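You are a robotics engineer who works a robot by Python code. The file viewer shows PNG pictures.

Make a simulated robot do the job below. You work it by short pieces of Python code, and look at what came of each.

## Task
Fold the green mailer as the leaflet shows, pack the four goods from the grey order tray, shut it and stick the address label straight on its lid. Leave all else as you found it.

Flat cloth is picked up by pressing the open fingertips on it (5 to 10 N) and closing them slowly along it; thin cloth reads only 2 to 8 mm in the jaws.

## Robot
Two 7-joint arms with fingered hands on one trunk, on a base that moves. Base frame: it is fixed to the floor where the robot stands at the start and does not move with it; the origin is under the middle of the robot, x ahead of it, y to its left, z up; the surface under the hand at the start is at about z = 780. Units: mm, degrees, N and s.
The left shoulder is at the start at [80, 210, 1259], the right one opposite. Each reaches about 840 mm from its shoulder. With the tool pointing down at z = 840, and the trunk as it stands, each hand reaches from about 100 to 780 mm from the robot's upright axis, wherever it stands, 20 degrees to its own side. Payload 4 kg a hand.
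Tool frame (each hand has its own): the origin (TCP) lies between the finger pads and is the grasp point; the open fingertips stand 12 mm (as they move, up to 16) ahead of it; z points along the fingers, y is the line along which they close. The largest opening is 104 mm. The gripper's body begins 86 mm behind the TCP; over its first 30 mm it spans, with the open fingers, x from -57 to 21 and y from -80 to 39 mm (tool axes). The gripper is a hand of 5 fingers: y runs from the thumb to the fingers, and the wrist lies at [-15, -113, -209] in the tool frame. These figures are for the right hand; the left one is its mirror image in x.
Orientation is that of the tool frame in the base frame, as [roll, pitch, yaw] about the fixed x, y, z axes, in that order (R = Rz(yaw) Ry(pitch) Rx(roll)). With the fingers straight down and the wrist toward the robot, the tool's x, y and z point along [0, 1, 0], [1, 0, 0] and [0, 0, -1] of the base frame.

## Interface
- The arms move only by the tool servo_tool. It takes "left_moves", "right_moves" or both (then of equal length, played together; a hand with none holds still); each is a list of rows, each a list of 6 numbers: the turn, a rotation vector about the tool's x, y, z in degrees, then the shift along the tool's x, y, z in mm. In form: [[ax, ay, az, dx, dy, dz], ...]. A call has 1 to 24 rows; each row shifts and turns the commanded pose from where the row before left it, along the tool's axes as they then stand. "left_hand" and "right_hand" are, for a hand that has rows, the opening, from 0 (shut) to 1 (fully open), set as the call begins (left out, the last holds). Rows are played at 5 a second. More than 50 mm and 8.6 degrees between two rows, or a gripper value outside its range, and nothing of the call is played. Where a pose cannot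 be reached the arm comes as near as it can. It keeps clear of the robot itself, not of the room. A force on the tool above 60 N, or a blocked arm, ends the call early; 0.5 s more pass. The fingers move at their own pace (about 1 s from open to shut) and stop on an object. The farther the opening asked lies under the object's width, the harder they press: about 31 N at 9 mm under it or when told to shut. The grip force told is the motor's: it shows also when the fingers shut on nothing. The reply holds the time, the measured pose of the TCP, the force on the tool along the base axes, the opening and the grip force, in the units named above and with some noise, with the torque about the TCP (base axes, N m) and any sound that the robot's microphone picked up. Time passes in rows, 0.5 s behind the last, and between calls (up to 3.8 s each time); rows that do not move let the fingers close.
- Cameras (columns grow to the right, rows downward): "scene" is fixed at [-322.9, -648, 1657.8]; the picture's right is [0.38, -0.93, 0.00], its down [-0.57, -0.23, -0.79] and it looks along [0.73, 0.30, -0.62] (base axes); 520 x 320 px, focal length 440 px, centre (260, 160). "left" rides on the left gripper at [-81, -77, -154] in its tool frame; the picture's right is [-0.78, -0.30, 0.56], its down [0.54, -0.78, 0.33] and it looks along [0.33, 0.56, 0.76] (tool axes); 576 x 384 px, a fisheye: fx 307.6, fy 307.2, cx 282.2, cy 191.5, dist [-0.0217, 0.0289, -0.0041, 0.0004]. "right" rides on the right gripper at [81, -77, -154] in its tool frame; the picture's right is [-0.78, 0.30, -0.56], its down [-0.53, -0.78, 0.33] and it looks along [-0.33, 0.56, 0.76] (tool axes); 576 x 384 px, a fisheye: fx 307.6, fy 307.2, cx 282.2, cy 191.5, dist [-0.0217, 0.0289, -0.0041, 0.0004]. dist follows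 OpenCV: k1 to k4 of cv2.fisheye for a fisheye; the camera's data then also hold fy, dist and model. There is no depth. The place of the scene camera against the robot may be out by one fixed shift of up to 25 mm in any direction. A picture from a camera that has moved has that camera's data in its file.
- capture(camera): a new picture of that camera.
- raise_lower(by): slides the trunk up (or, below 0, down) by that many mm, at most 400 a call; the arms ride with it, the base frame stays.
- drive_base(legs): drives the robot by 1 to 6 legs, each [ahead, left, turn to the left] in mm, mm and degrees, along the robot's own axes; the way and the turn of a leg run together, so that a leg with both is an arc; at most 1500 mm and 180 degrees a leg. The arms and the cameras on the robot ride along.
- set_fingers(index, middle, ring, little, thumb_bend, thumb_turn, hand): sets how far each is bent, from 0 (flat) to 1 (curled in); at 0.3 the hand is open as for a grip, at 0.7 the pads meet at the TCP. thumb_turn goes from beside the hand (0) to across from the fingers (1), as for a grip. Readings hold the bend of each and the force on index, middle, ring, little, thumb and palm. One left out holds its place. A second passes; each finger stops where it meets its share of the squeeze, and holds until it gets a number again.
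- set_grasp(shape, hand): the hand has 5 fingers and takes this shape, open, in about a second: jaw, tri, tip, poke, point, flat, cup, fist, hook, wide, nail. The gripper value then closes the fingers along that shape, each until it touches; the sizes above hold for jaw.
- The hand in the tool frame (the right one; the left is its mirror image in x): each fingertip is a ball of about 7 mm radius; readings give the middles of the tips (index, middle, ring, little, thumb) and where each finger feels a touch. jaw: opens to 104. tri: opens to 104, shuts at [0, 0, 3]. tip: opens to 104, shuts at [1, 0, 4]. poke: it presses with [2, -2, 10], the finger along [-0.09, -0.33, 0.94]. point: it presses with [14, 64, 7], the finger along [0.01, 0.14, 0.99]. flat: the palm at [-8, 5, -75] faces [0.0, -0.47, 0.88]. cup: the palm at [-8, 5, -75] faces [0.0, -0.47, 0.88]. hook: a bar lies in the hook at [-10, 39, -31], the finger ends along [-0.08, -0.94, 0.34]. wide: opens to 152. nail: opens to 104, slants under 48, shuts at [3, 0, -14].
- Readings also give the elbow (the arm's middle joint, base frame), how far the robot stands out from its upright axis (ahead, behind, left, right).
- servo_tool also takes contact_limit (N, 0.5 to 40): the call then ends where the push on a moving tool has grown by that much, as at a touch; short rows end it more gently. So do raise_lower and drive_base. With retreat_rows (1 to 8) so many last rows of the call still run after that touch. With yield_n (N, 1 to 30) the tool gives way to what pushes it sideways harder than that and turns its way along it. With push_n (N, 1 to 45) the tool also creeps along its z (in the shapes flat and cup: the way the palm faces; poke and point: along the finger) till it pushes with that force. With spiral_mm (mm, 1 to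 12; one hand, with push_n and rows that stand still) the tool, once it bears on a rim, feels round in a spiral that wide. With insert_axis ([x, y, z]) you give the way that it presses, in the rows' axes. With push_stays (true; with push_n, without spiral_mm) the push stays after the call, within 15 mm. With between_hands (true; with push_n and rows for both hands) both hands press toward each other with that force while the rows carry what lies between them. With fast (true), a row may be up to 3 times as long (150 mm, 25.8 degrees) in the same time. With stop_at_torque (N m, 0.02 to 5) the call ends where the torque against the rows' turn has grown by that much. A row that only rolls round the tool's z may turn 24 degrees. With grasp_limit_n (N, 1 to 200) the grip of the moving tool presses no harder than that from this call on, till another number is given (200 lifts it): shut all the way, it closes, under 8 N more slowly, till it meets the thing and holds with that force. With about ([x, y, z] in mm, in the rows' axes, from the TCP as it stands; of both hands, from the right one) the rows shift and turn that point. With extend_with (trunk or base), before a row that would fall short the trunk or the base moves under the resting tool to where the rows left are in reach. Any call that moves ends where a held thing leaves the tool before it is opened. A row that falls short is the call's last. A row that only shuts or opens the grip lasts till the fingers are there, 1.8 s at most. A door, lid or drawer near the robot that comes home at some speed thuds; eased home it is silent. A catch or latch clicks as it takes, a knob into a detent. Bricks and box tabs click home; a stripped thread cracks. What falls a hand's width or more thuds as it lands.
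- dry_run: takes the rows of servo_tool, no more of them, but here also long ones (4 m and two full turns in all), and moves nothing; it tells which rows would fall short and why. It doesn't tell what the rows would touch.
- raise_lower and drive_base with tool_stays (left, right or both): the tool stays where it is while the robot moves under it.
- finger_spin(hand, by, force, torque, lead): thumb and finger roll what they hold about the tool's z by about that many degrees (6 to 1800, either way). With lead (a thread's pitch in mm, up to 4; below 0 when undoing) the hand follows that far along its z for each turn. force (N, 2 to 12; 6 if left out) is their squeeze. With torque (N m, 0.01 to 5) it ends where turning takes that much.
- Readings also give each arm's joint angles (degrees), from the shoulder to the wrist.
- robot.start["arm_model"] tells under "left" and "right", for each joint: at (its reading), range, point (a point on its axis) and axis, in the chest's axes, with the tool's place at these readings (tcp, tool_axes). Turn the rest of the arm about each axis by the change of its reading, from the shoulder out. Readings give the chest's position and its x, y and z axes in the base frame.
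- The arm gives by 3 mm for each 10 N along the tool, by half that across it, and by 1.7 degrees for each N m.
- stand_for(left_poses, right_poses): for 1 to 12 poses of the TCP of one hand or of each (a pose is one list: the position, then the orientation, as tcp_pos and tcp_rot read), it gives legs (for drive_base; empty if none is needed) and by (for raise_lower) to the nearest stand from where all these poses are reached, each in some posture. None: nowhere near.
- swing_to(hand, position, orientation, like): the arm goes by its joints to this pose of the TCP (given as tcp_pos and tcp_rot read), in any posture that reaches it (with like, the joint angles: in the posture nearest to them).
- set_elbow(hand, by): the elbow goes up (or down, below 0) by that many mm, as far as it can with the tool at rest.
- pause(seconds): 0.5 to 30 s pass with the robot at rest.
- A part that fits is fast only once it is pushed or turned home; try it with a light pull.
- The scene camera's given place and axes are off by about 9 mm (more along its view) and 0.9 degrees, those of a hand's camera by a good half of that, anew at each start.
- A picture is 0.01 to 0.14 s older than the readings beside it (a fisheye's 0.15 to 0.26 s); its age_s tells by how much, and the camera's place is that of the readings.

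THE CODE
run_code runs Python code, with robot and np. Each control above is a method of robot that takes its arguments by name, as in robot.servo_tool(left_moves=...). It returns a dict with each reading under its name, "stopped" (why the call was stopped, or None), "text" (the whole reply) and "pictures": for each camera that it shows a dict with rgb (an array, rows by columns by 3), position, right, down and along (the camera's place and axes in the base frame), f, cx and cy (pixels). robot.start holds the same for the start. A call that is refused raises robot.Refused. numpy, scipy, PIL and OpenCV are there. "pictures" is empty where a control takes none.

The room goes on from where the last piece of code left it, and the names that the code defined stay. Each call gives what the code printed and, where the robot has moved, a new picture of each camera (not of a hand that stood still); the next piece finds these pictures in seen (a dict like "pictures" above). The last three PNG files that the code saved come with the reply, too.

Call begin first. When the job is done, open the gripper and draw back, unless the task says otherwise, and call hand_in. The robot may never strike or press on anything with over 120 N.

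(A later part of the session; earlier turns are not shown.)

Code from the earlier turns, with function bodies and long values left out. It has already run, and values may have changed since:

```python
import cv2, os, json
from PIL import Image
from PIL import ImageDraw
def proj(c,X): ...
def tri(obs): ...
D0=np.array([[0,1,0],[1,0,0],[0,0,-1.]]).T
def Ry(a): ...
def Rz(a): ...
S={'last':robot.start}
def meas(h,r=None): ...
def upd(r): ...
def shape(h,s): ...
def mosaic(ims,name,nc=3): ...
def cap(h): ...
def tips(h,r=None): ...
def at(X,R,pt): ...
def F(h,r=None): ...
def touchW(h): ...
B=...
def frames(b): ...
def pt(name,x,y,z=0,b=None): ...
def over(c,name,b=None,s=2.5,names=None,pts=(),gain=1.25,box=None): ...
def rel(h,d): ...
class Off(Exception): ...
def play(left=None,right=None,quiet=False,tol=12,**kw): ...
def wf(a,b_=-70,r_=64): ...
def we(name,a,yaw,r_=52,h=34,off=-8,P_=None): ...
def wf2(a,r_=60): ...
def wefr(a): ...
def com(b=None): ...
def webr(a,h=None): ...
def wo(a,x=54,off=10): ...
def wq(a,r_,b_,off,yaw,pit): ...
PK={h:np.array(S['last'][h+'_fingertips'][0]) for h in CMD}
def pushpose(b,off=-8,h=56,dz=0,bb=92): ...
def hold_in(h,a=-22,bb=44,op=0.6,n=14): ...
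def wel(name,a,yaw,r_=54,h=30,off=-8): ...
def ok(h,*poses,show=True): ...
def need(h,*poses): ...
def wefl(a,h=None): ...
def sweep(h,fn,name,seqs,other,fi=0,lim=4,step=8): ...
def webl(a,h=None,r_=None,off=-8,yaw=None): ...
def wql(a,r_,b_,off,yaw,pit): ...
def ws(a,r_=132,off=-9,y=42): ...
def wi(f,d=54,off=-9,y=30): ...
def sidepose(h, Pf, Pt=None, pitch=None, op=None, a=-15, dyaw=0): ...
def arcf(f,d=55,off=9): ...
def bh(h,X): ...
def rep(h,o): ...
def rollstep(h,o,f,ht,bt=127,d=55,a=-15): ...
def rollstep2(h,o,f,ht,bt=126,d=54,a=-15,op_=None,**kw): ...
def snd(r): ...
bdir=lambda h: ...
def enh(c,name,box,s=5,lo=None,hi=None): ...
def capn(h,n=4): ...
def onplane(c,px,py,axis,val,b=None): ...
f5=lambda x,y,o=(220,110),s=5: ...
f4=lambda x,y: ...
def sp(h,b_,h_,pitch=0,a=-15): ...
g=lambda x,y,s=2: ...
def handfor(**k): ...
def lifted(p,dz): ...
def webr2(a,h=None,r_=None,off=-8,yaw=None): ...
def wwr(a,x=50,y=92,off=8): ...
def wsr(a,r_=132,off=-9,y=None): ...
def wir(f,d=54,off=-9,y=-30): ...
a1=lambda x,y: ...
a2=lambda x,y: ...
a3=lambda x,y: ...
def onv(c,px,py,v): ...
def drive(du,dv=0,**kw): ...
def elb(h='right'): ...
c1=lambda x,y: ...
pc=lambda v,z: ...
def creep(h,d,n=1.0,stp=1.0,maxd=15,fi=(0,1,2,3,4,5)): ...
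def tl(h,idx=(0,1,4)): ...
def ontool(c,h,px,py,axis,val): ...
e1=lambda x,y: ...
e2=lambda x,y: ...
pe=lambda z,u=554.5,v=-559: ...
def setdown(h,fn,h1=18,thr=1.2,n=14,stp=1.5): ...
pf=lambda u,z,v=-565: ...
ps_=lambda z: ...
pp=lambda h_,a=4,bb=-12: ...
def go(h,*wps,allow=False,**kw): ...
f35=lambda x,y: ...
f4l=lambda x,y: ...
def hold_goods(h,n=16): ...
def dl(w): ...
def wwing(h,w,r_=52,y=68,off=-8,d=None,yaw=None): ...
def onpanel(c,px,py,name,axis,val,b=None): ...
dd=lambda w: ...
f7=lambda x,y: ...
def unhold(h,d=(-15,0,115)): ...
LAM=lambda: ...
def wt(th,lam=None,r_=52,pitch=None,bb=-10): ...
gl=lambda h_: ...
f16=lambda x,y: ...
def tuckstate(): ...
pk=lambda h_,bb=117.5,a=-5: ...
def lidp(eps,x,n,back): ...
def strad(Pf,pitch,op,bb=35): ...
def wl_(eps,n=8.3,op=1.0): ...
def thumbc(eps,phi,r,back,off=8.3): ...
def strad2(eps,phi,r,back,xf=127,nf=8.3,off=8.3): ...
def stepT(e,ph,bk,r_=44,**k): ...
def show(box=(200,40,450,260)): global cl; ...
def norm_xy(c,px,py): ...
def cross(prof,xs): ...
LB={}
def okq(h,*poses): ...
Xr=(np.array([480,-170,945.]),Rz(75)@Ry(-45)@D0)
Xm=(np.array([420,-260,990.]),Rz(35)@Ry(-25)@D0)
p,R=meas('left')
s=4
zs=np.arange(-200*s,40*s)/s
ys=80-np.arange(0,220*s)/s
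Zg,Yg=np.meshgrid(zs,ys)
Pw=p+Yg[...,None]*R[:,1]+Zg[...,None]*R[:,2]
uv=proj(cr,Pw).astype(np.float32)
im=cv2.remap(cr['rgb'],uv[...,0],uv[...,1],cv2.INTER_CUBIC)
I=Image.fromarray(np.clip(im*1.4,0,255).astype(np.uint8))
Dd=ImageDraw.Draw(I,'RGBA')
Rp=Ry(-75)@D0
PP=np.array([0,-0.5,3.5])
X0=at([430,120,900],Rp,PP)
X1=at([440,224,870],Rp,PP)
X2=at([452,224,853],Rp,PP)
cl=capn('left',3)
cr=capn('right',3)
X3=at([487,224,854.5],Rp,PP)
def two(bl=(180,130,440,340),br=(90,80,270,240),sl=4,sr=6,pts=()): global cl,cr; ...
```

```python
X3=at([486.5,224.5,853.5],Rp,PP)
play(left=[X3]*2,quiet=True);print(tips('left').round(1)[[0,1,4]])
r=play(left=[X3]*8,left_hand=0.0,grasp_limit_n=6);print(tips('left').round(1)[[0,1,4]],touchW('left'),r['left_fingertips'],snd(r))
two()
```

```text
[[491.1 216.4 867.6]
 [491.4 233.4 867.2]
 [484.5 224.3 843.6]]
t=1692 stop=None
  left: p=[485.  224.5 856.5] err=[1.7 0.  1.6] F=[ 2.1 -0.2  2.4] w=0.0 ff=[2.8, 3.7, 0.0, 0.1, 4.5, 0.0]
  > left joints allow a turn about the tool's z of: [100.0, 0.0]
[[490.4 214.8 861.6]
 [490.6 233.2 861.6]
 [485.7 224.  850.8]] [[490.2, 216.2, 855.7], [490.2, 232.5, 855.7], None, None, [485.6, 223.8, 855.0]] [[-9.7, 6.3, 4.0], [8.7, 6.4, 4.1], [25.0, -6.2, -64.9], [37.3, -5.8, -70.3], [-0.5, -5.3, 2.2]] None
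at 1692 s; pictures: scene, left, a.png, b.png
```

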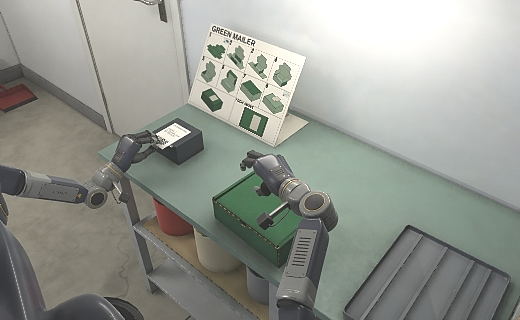

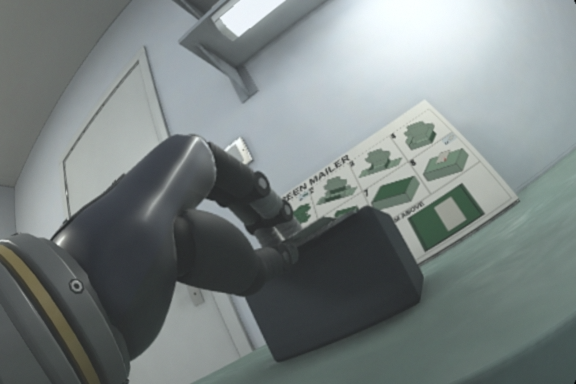

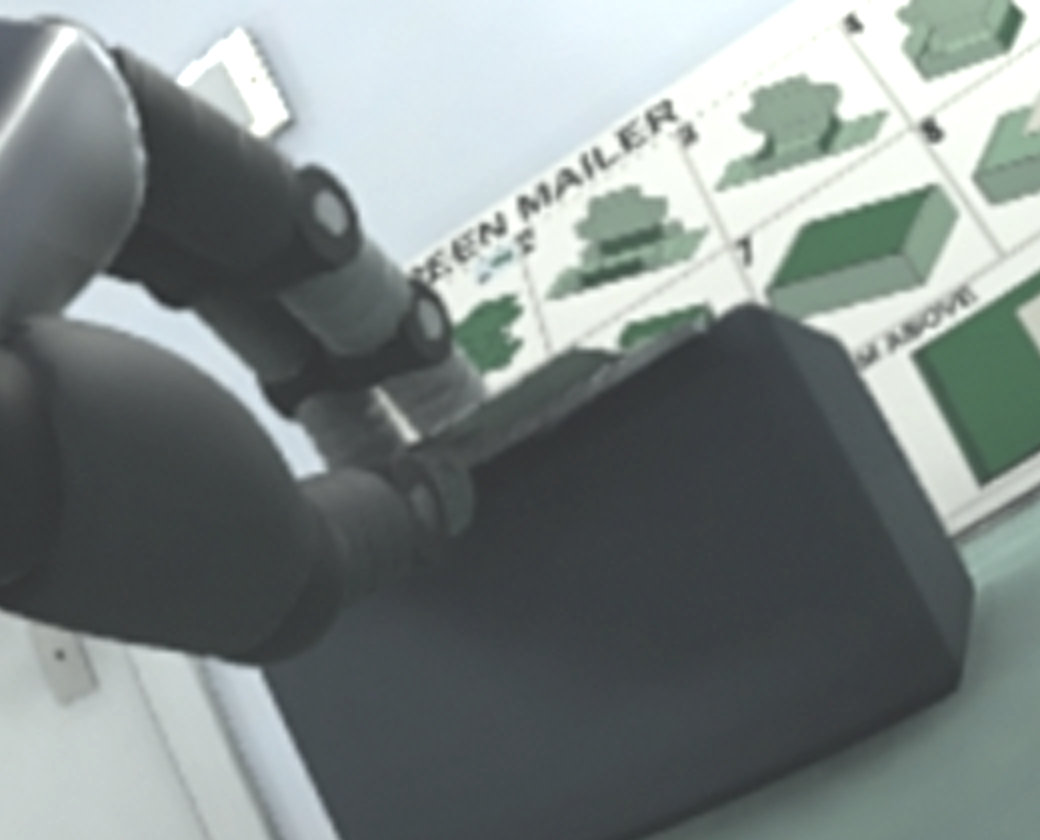

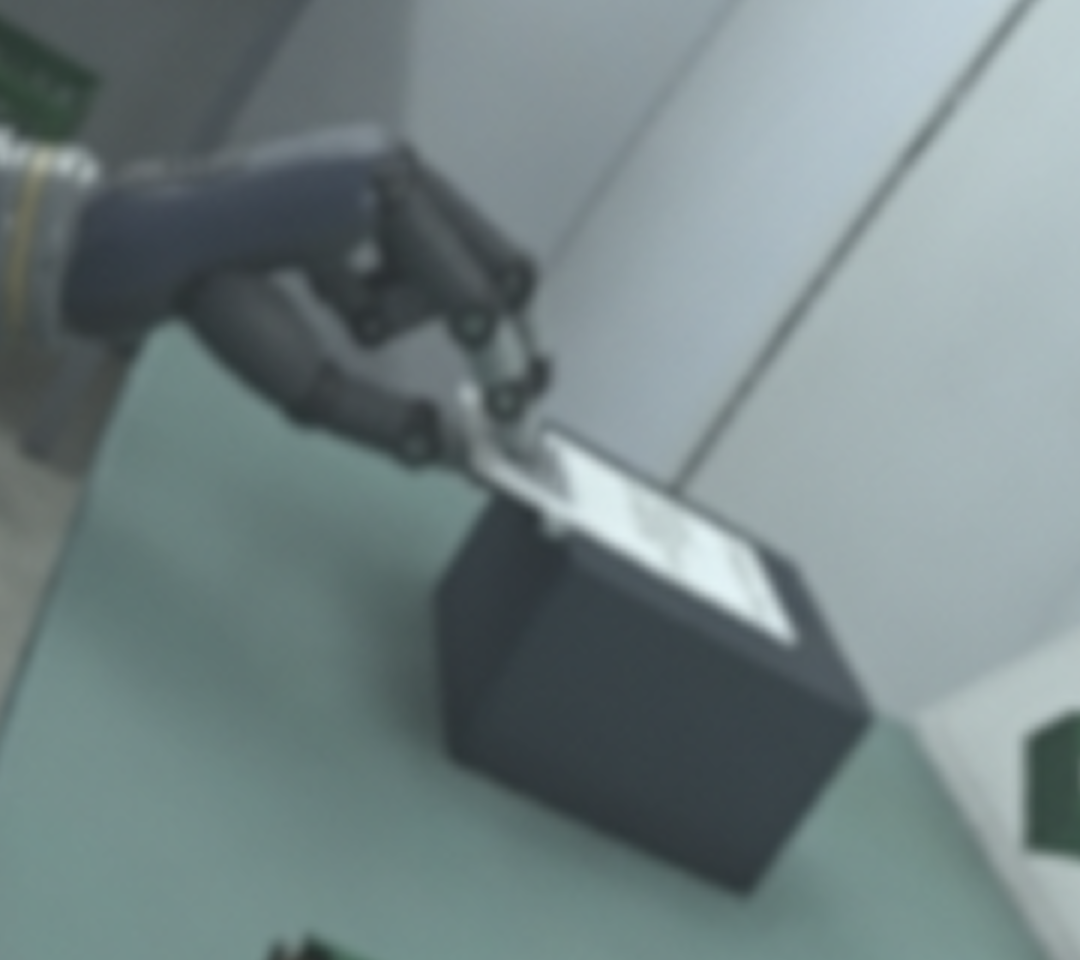

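```python
for k in range(10):
    r=play(left=[rel('left',[0,0,1.0])],quiet=True)
    print(k,tips('left').round(1)[[0,4]].tolist(),r['left_finger forces'],F('left'),snd(r),r['stopped'])
    if F('left')[2]<-5 or r['stopped']: break
two()
```

```text
0 [[490.4, 214.6, 861.7], [485.1, 224.0, 850.8]] [2.6, 3.8, 0.0, 0.0, 4.6, 0.0] [1.9 1.1 1.5] None None
1 [[490.4, 214.4, 862.2], [484.8, 224.3, 850.1]] [2.2, 3.3, 0.1, 0.0, 5.1, 0.0] [1.7 1.5 0.4] None None
2 [[487.7, 213.9, 863.0], [484.6, 223.0, 850.9]] [2.6, 3.1, 0.0, 0.0, 5.4, 0.0] [-0.4  1.   0.4] None None
3 [[488.6, 216.4, 863.5], [485.4, 225.5, 851.4]] [2.5, 3.0, 0.1, 0.0, 5.4, 0.0] [-0.1 -0.8  0.7] None None
4 [[489.2, 216.4, 864.5], [486.0, 225.5, 852.4]] [2.3, 3.1, 0.0, 0.0, 5.3, 0.1] [-0.8  0.9  0.6] None None
5 [[489.2, 216.5, 864.5], [486.0, 225.6, 852.4]] [2.4, 3.1, 0.2, 0.0, 5.4, 0.0] [-0.4 -0.  -0.1] None None
6 [[490.1, 215.7, 866.5], [486.9, 224.8, 854.4]] [2.4, 3.0, 0.0, 0.0, 5.4, 0.0] [-0.7 -0.5  0. ] None None
7 [[489.3, 214.4, 869.3], [486.1, 223.5, 857.2]] [2.4, 3.0, 0.2, 0.0, 5.1, 0.0] [-0.2 -0.2  0.1] None None
8 [[488.9, 214.7, 869.0], [485.7, 223.8, 856.9]] [2.4, 2.8, 0.1, 0.0, 5.2, 0.1] [-0.1  0.2 -0.1] None None
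9 [[487.4, 215.5, 869.8], [484.2, 224.6, 857.7]] [2.3, 2.9, 0.0, 0.1, 5.2, 0.0] [0.2 0.1 0.6] None None
at 1696 s; pictures: scene, left, a.png, b.png
```

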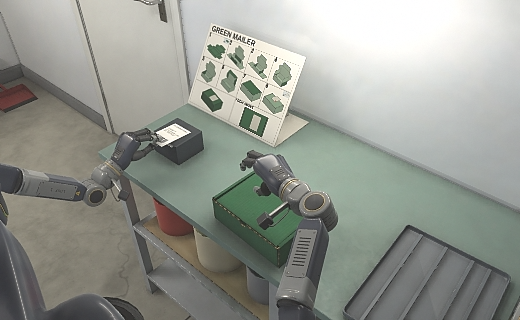

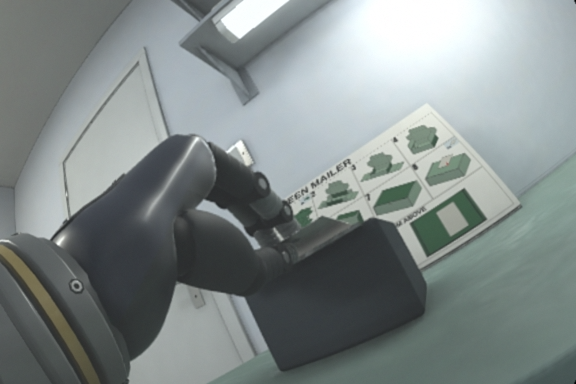

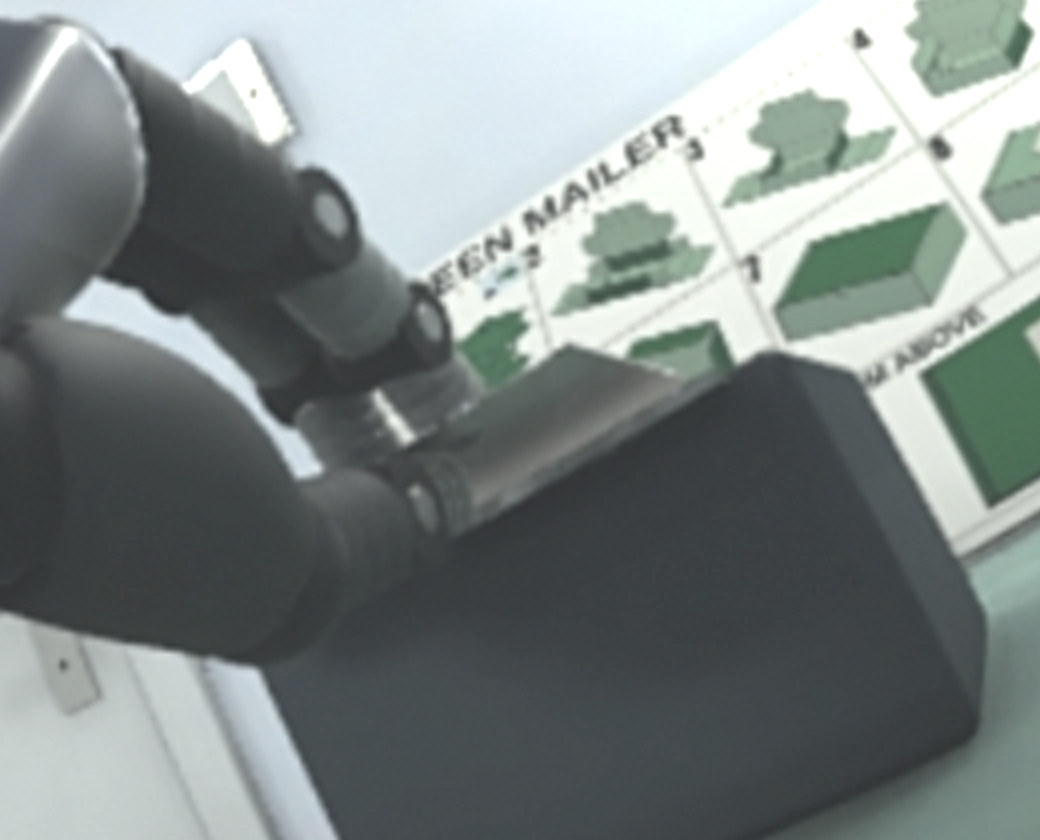

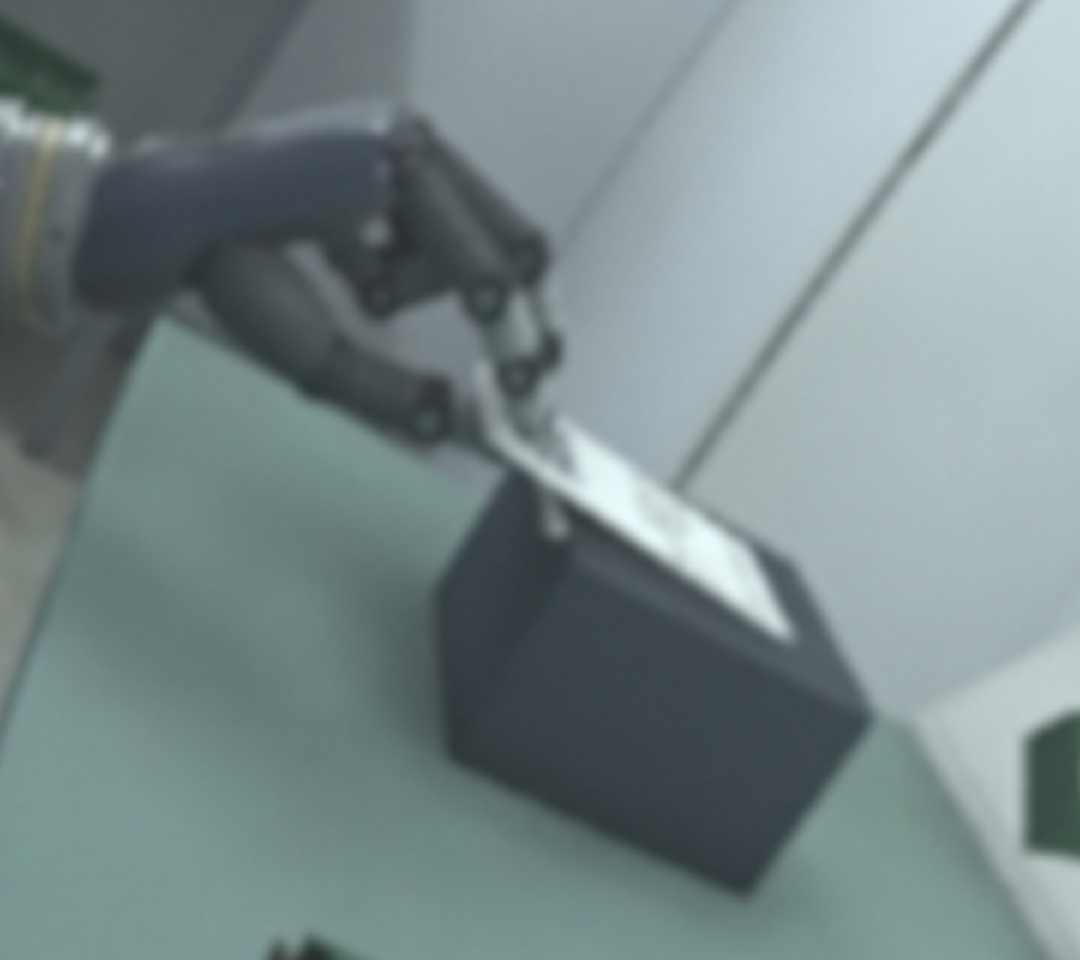

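```python
for k in range(4):
    r=go('left',rel('left',[0.8,0,8.0]),step=2,quiet=True,allow=True)
    print(k,tips('left').round(1)[[0,4]].tolist(),r['left_finger forces'],F('left'),snd(r),r['stopped'])
    if F('left')[2]<-4 or r['stopped']: break
two(br=(90,60,270,220))
```

```text
0 [[490.5, 214.0, 878.1], [485.8, 221.8, 866.3]] [2.5, 2.7, 0.0, 0.1, 5.1, 0.1] [ 0.1 -0.1 -0.8] None None
1 [[490.8, 214.9, 885.9], [486.1, 223.4, 874.3]] [2.5, 2.2, 0.0, 0.0, 4.6, 0.0] [-0.2 -0.1  0. ] None None
2 [[491.6, 214.4, 894.2], [486.2, 224.2, 884.5]] [2.6, 2.0, 0.0, 0.0, 4.8, 0.1] [-0.3 -0.4 -0.1] None None
3 [[491.6, 214.7, 901.0], [488.6, 223.3, 890.2]] [2.6, 2.2, 0.0, 0.0, 4.9, 0.0] [0.5 0.9 0.5] None None
at 1701 s; pictures: scene, left, a.png, b.png
```

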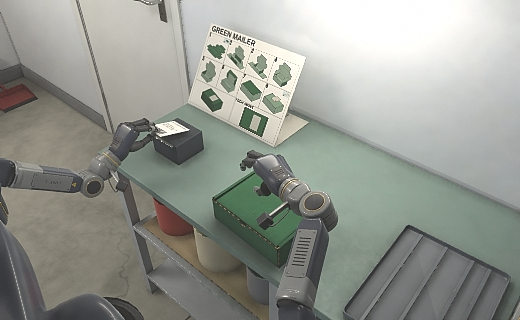

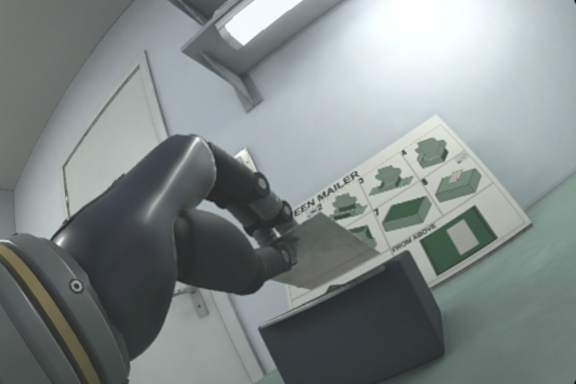

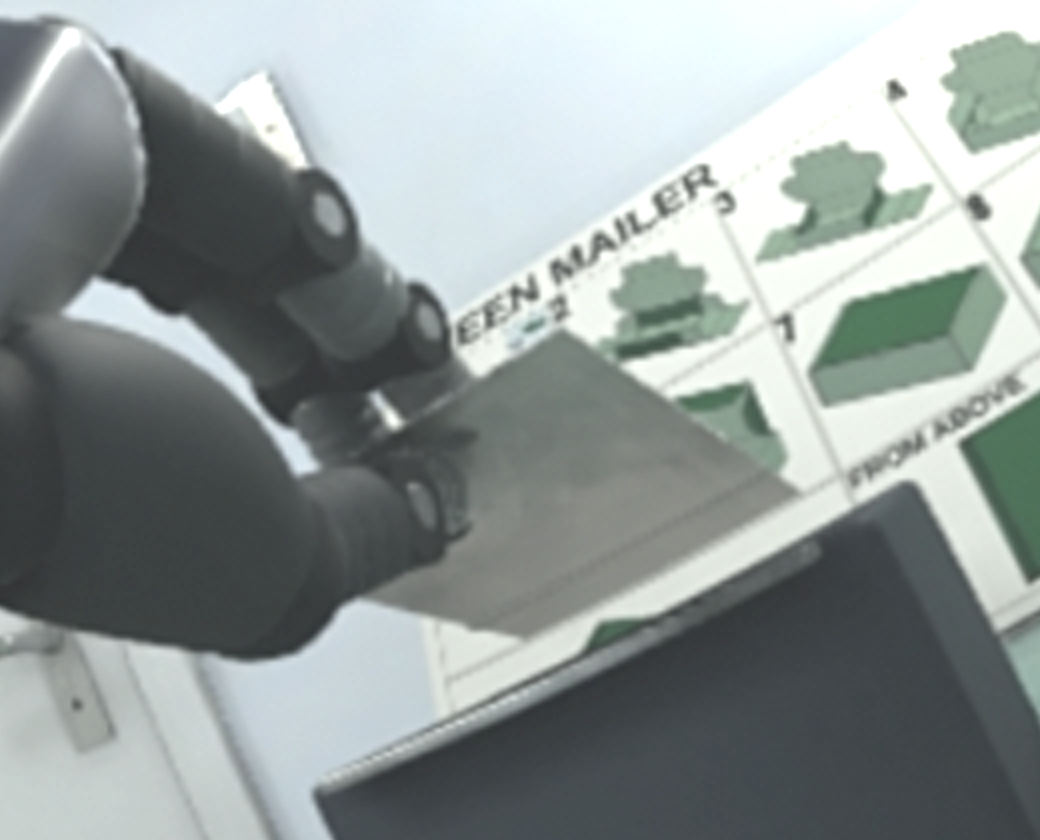

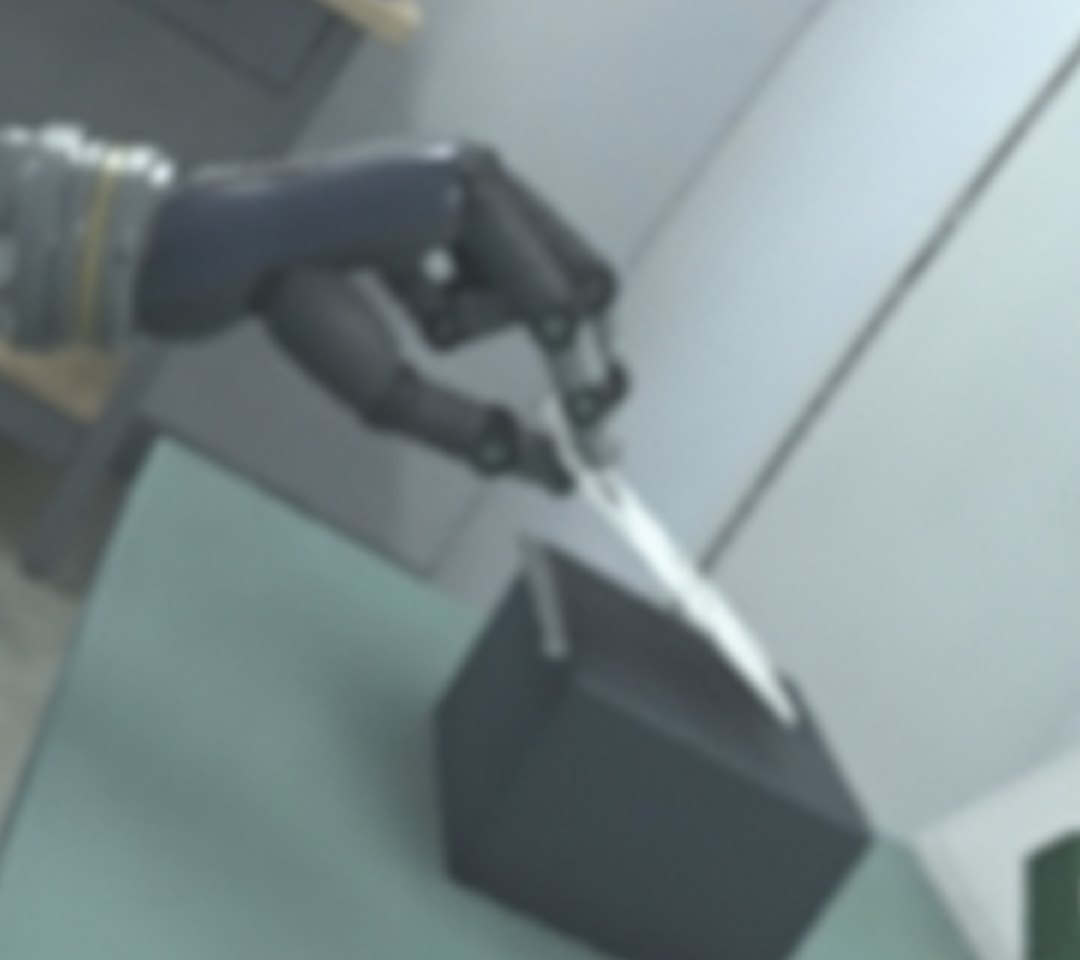

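```python
r=go('left',rel('left',[-5,0,45]),step=6,quiet=True);print(r['left_finger forces'])
Xr=(np.array([520,-300,965.]),Rz(35)@Ry(-10)@D0)
need('right',Xr);go('right',Xr,quiet=True);print(elb('right'))
Rq=Rz(B['yaw'])@Rp
Xq=at(pt('base',-46,-20.6,160),Rq,PP)
Xm=at([455,60,945],Rp,PP)
need('left',Xm,Xq)
r=go('left',Xm,step=14,astep=2,quiet=True);print(r['left_finger forces'])
r=go('left',Xq,step=14,astep=2);print(r['left_elbow'],r['left_joint angles'])
upd(robot.pause(seconds=0.6))
two(br=(0,0,576,384),sr=2.5)
```

```text
[2.6, 2.1, 0.0, 0.0, 4.7, 0.0]
every row is in reach
[ 184. -597. 1100.]
every row is in reach
[2.6, 2.2, 0.0, 0.0, 4.8, 0.0]
t=1713 stop=None
  left: p=[ 446.5 -218.9  943.4] err=[-0.2 -1.5  0. ] F=[-0.4 -0.1  1. ] w=0.2 ff=[3.0, 2.4, 0.1, 0.0, 5.4, 0.0]
  > left joints allow a turn about the tool's z of: [100.0, -300.0]
[184.1, 49.7, 894.9] [18.1, 45.1, -95.7, 89.9, -69.4, -75.5, 100.5]
at 1714 s; pictures: scene, right, left, a.png, b.png
```

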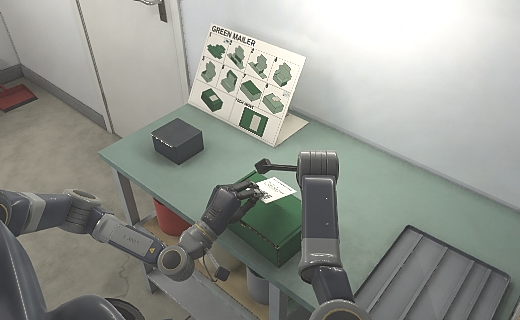

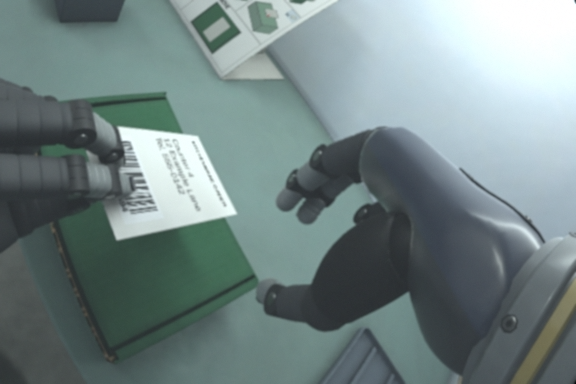

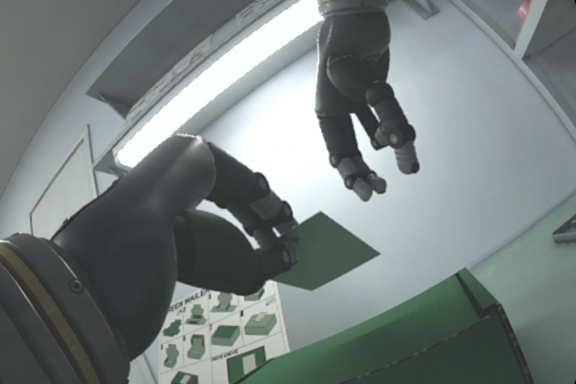

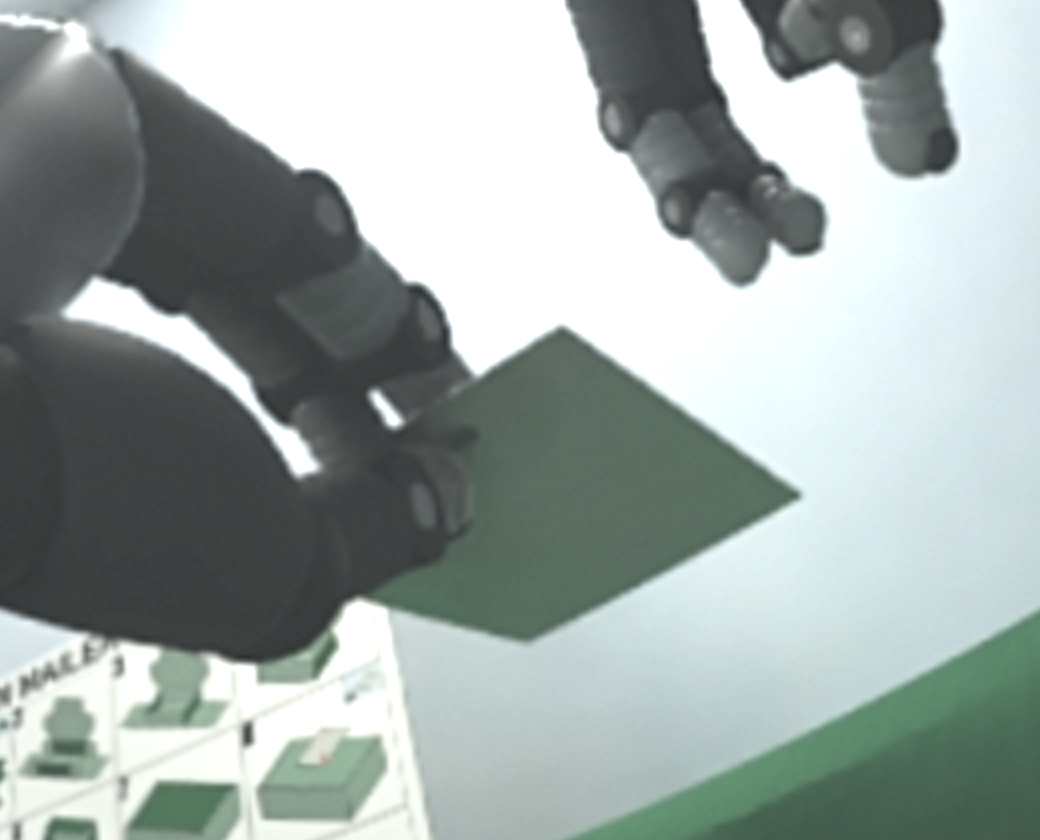

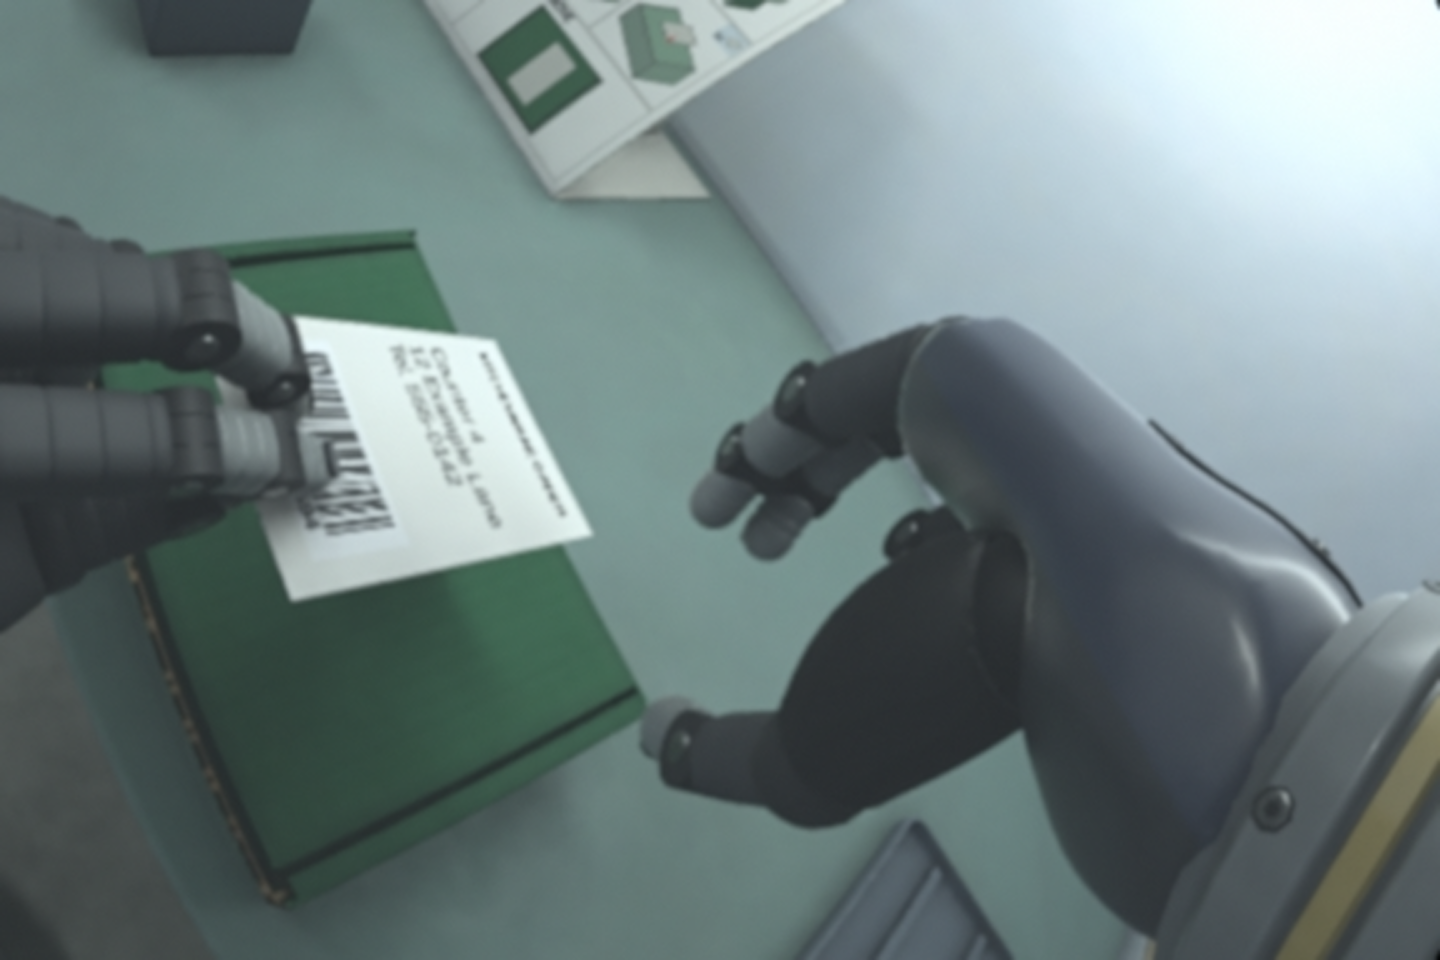

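```python
Lc={}
for k,a,b in(('FR',(563,326),(292,602)),('BR',(801,495),(593,535)),('BL',(528,641),(495,340))):
    X,res=tri([(cl,*f5(*a,(180,130),4)),(cr,*g(*b,2.5))]);Lc[k]=X;print(k,bh('left',X),res)
d=Lc['BR']-Lc['FR'];e=Lc['BL']-Lc['BR']
print(np.linalg.norm(d),np.degrees(np.arctan2(d[1],d[0])),np.degrees(np.arcsin(d[2]/np.linalg.norm(d))),np.linalg.norm(e),np.degrees(np.arctan2(e[1],e[0]))-90,e[2])
print([bh('left',x) for x in tips('left')[[0,1,4]]])
def lidview(c,name,h=77,s=4,a0=-100,a1=100,b0=-135,b1=135,gain=1.3,lab=True,ret=False):
    T=frames(B)['base'];As=a1-np.arange(int((a1-a0)*s))/s;Bs=b1-np.arange(int((b1-b0)*s))/s
    A_,B_=np.meshgrid(As,Bs,indexing='ij');Pw=np.stack([A_,B_,np.full_like(A_,h),np.ones_like(A_)],-1)@T.T
    uv=proj(c,Pw[...,:3]).astype(np.float32);im=cv2.remap(c['rgb'],uv[...,0],uv[...,1],cv2.INTER_CUBIC)
    if ret: return im,As,Bs
    I=Image.fromarray(np.clip(im*gain,0,255).astype(np.uint8));Dd=ImageDraw.Draw(I,'RGBA')
    for a in range(-100,101,20): Dd.line([(0,(a1-a)*s),(I.width,(a1-a)*s)],fill=(255,255,0,50));Dd.text((2,(a1-a)*s),str(a),fill=(255,0,0))
    for b in range(-120,121,20): Dd.line([((b1-b)*s,0),((b1-b)*s,I.height)],fill=(255,255,0,50));Dd.text(((b1-b)*s+2,2),str(b),fill=(255,0,0))
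    if lab: Dd.rectangle([(b1-17.4)*s,(a1-57)*s,(b1+58.6)*s,(a1+57)*s],outline=(255,0,0,255))
    I.save(name)
lidview(cr,'a.png')
```

```text
FR [-57.1, -59.5, 163.5] [array([-0.8,  0.3]), array([0.6, 0.8])]
BR [49.8, -59.6, 128.1] [array([-0.3,  0.1]), array([0.2, 0.3])]
BL [50.3, 15.2, 128.5] [array([-0.7,  0.2]), array([0.5, 0.7])]
112.59564340692444 -3.9612973545413146 -18.360763225528594 74.87462331685815 -4.293327755813564 0.39129193520159333
[[-44.5, -31.0, 166.6], [-44.1, -13.4, 166.1], [-48.7, -22.3, 154.9]]
at 1714 s; pictures: a.png
```

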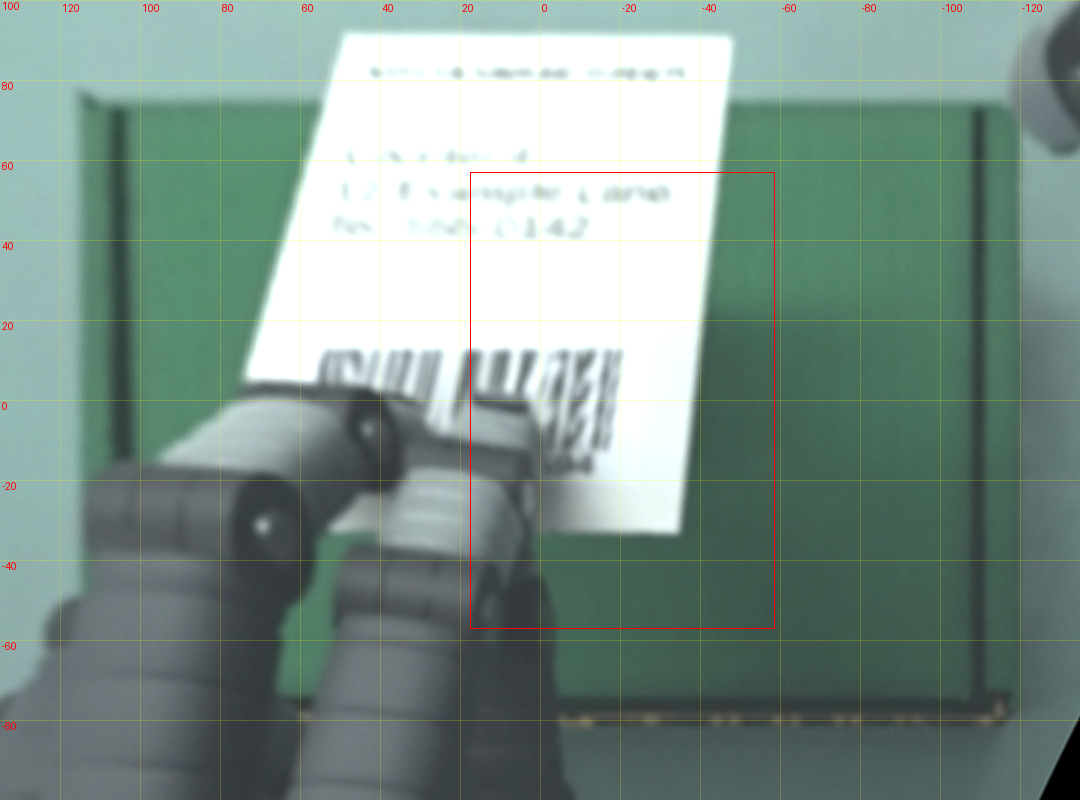

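```python
Xq=at(pt('base',-39.5,-21.0,114.5),Rq,PP)
need('left',Xq);go('left',Xq,step=6)
shape('right','poke');upd(robot.pause(seconds=1.0))
print(PK,S['last']['right_fingertips'])
cl=capn('left',3);over(cl,'a.png',s=4,b=False,gain=1.3,box=(180,130,440,340))
cr=capn('right',3);over(cr,'b.png',s=4,b=False,gain=1.0,box=(0,80,300,380));lidview(cr,'c.png',gain=1.0)
```

```text
every row is in reach
t=1716 stop=None
  left: p=[ 452.  -220.6  898.4] err=[-1.2 -2.4  0.5] F=[0.1 0.3 0.6] w=0.2 ff=[2.9, 2.5, 0.0, 0.1, 5.5, 0.1]
  > left joints allow a turn about the tool's z of: [120.0, -110.0]
{'left': array([-2.3,  0.8,  3.5]), 'right': array([ 2.3, -0.1,  3.1])} [[1.8, 1.0, 2.5], [-8.8, -2.6, -47.2], [-24.7, -6.9, -55.3], [-37.7, -8.7, -61.8], [6.0, -2.9, -40.8]]
at 1719 s; pictures: scene, right, left, a.png, b.png, c.png
```

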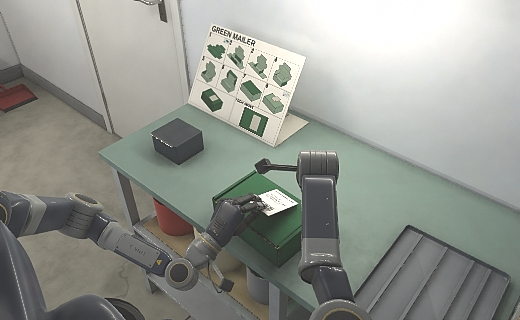

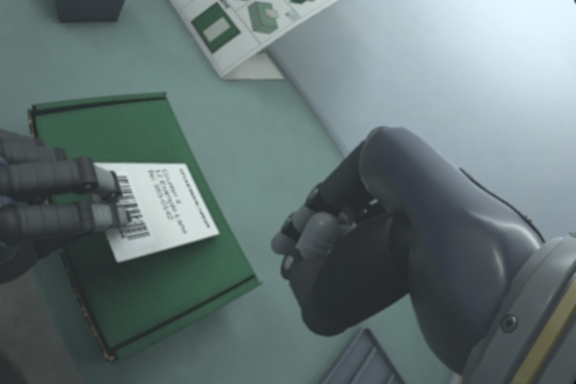

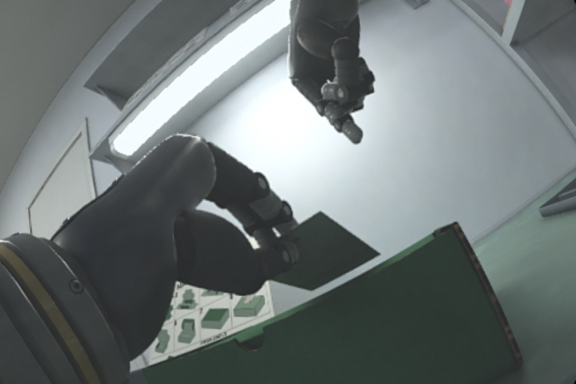

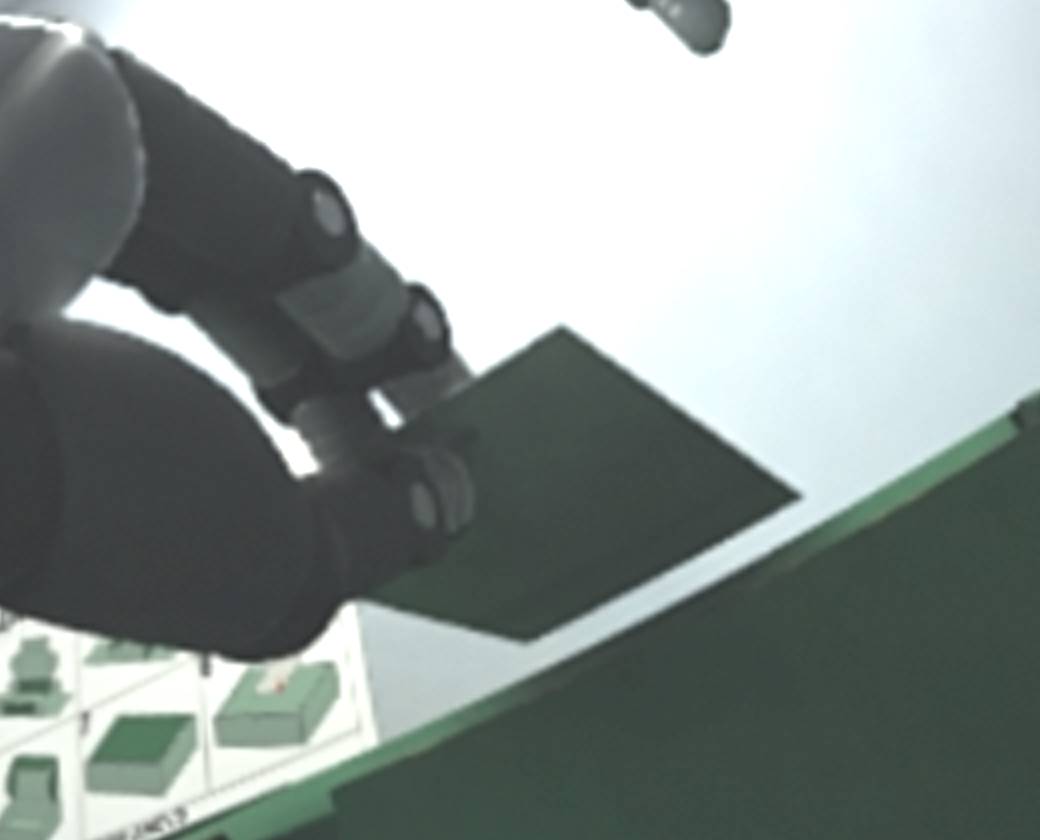

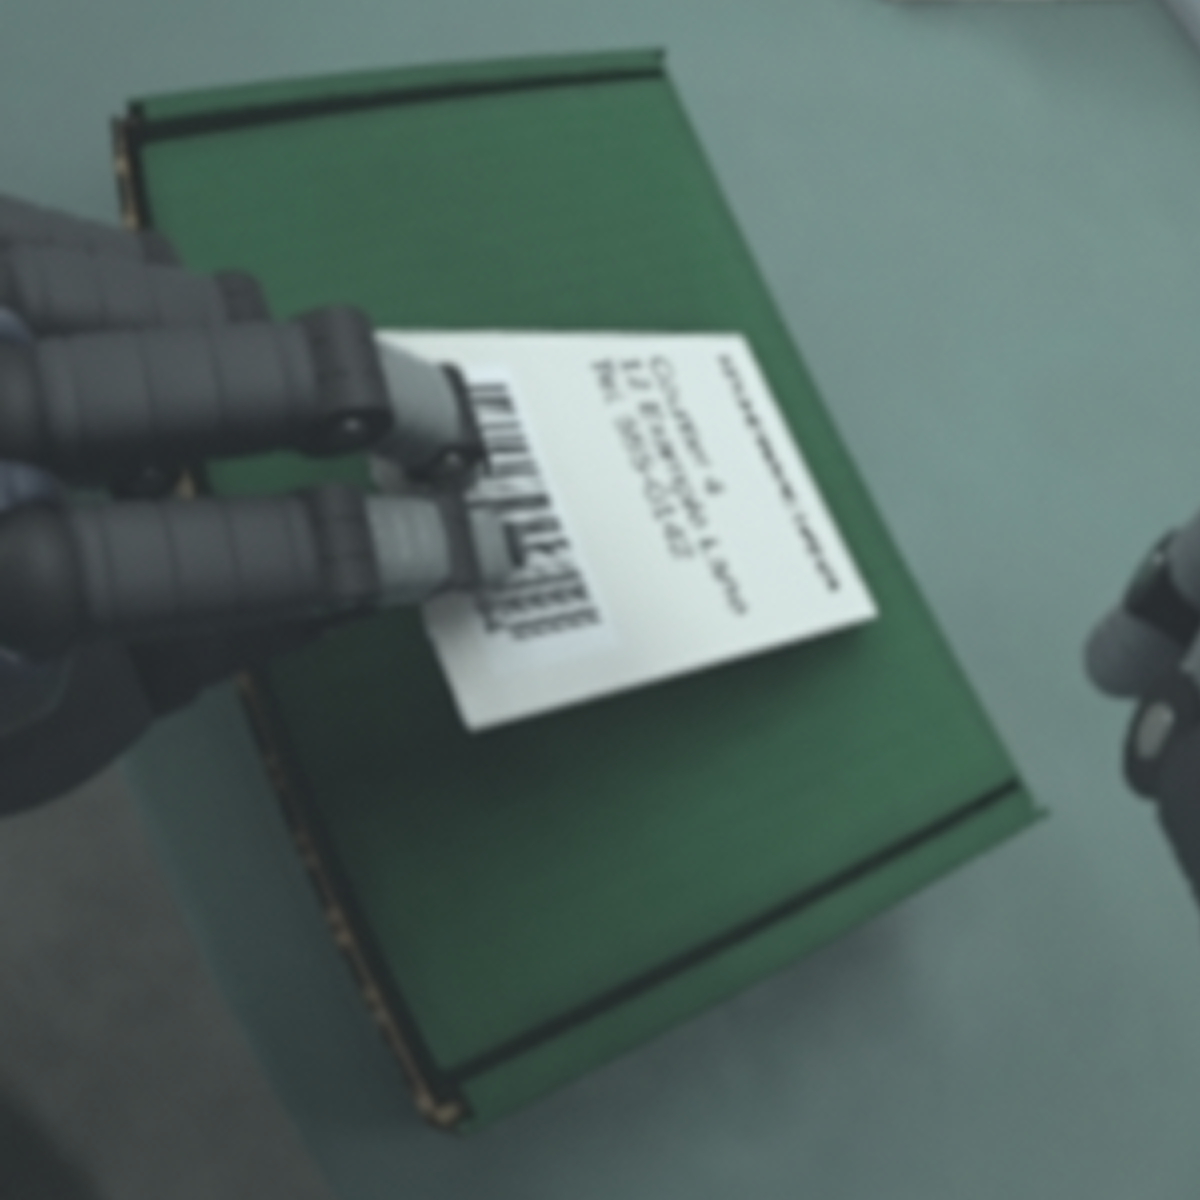

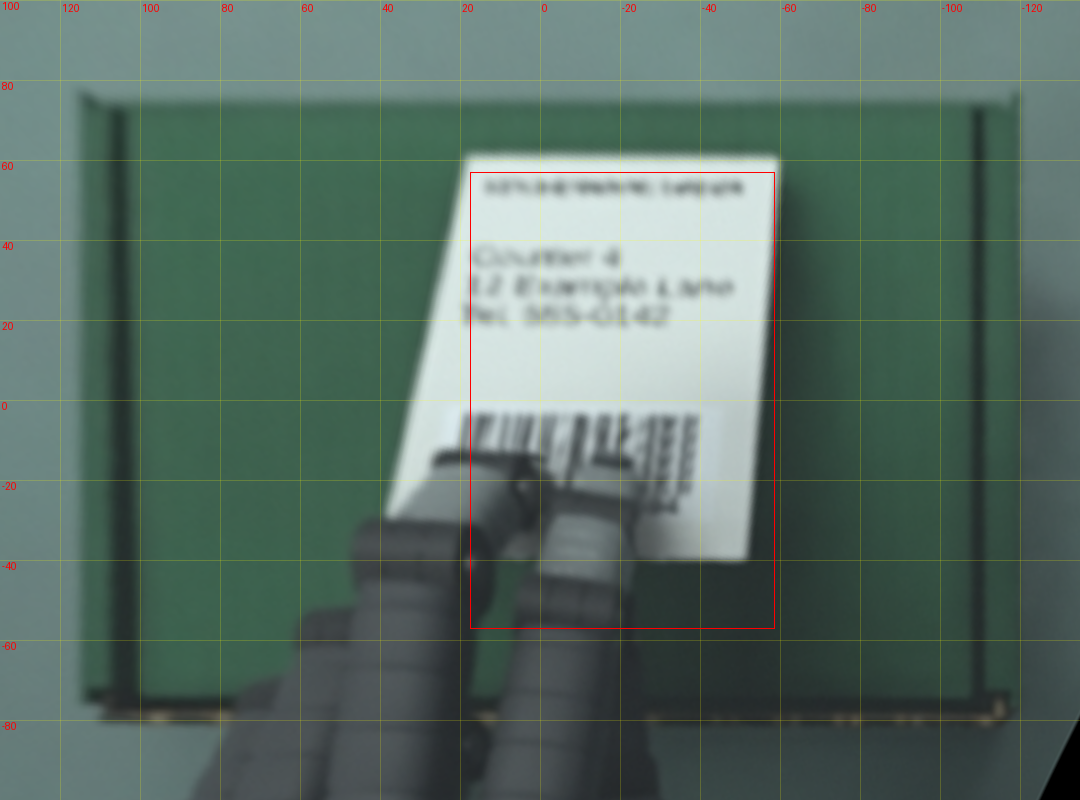

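```python
def farcorner(c):
    # right-most point of the dark label against the wall, in the left picture
    im=cv2.resize(c['rgb'][225:275,340:395].astype(np.float32).mean(-1),None,fx=8,fy=8,interpolation=cv2.INTER_CUBIC)
    return im
ims=[]
for k in range(5):
    r=play(left=[rel('left',[0,0,-1.8])]*2,quiet=True)
    c=cap('left');ims.append(np.clip(cv2.resize(c['rgb'][200:300,290:400],None,fx=3.5,fy=3.5,interpolation=cv2.INTER_CUBIC)*1.4,0,255).astype(np.uint8))
    print(k,[bh('left',x) for x in tips('left')[[0,4]]],r['left_finger forces'],F('left'),snd(r))
mosaic(ims,'a.png')
cr=capn('right',3);lidview(cr,'c.png',gain=1.0)
```

```text
0 [[-37.2, -32.0, 118.7], [-41.4, -23.3, 107.0]] [2.9, 2.5, 0.0, 0.1, 5.4, 0.0] [ 0.2  0.4 -0.2] None
1 [[-36.5, -31.9, 117.4], [-40.7, -23.2, 105.7]] [2.9, 2.5, 0.0, 0.0, 5.4, 0.0] [-0.2  0.6  1. ] None
2 [[-38.1, -31.9, 115.5], [-42.4, -23.1, 103.8]] [2.9, 2.5, 0.0, 0.0, 5.4, 0.0] [-0.6  0.1  0.1] None
3 [[-38.3, -32.8, 114.7], [-42.5, -24.1, 103.0]] [2.9, 2.5, 0.0, 0.0, 5.4, 0.0] [-0.8 -0.2 -1. ] None
4 [[-36.4, -32.6, 112.4], [-40.8, -23.5, 102.4]] [2.3, 2.8, 0.0, 0.0, 5.3, 0.0] [ 0.3 -0.4  0.7] None
at 1721 s; pictures: scene, left, a.png, c.png
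```

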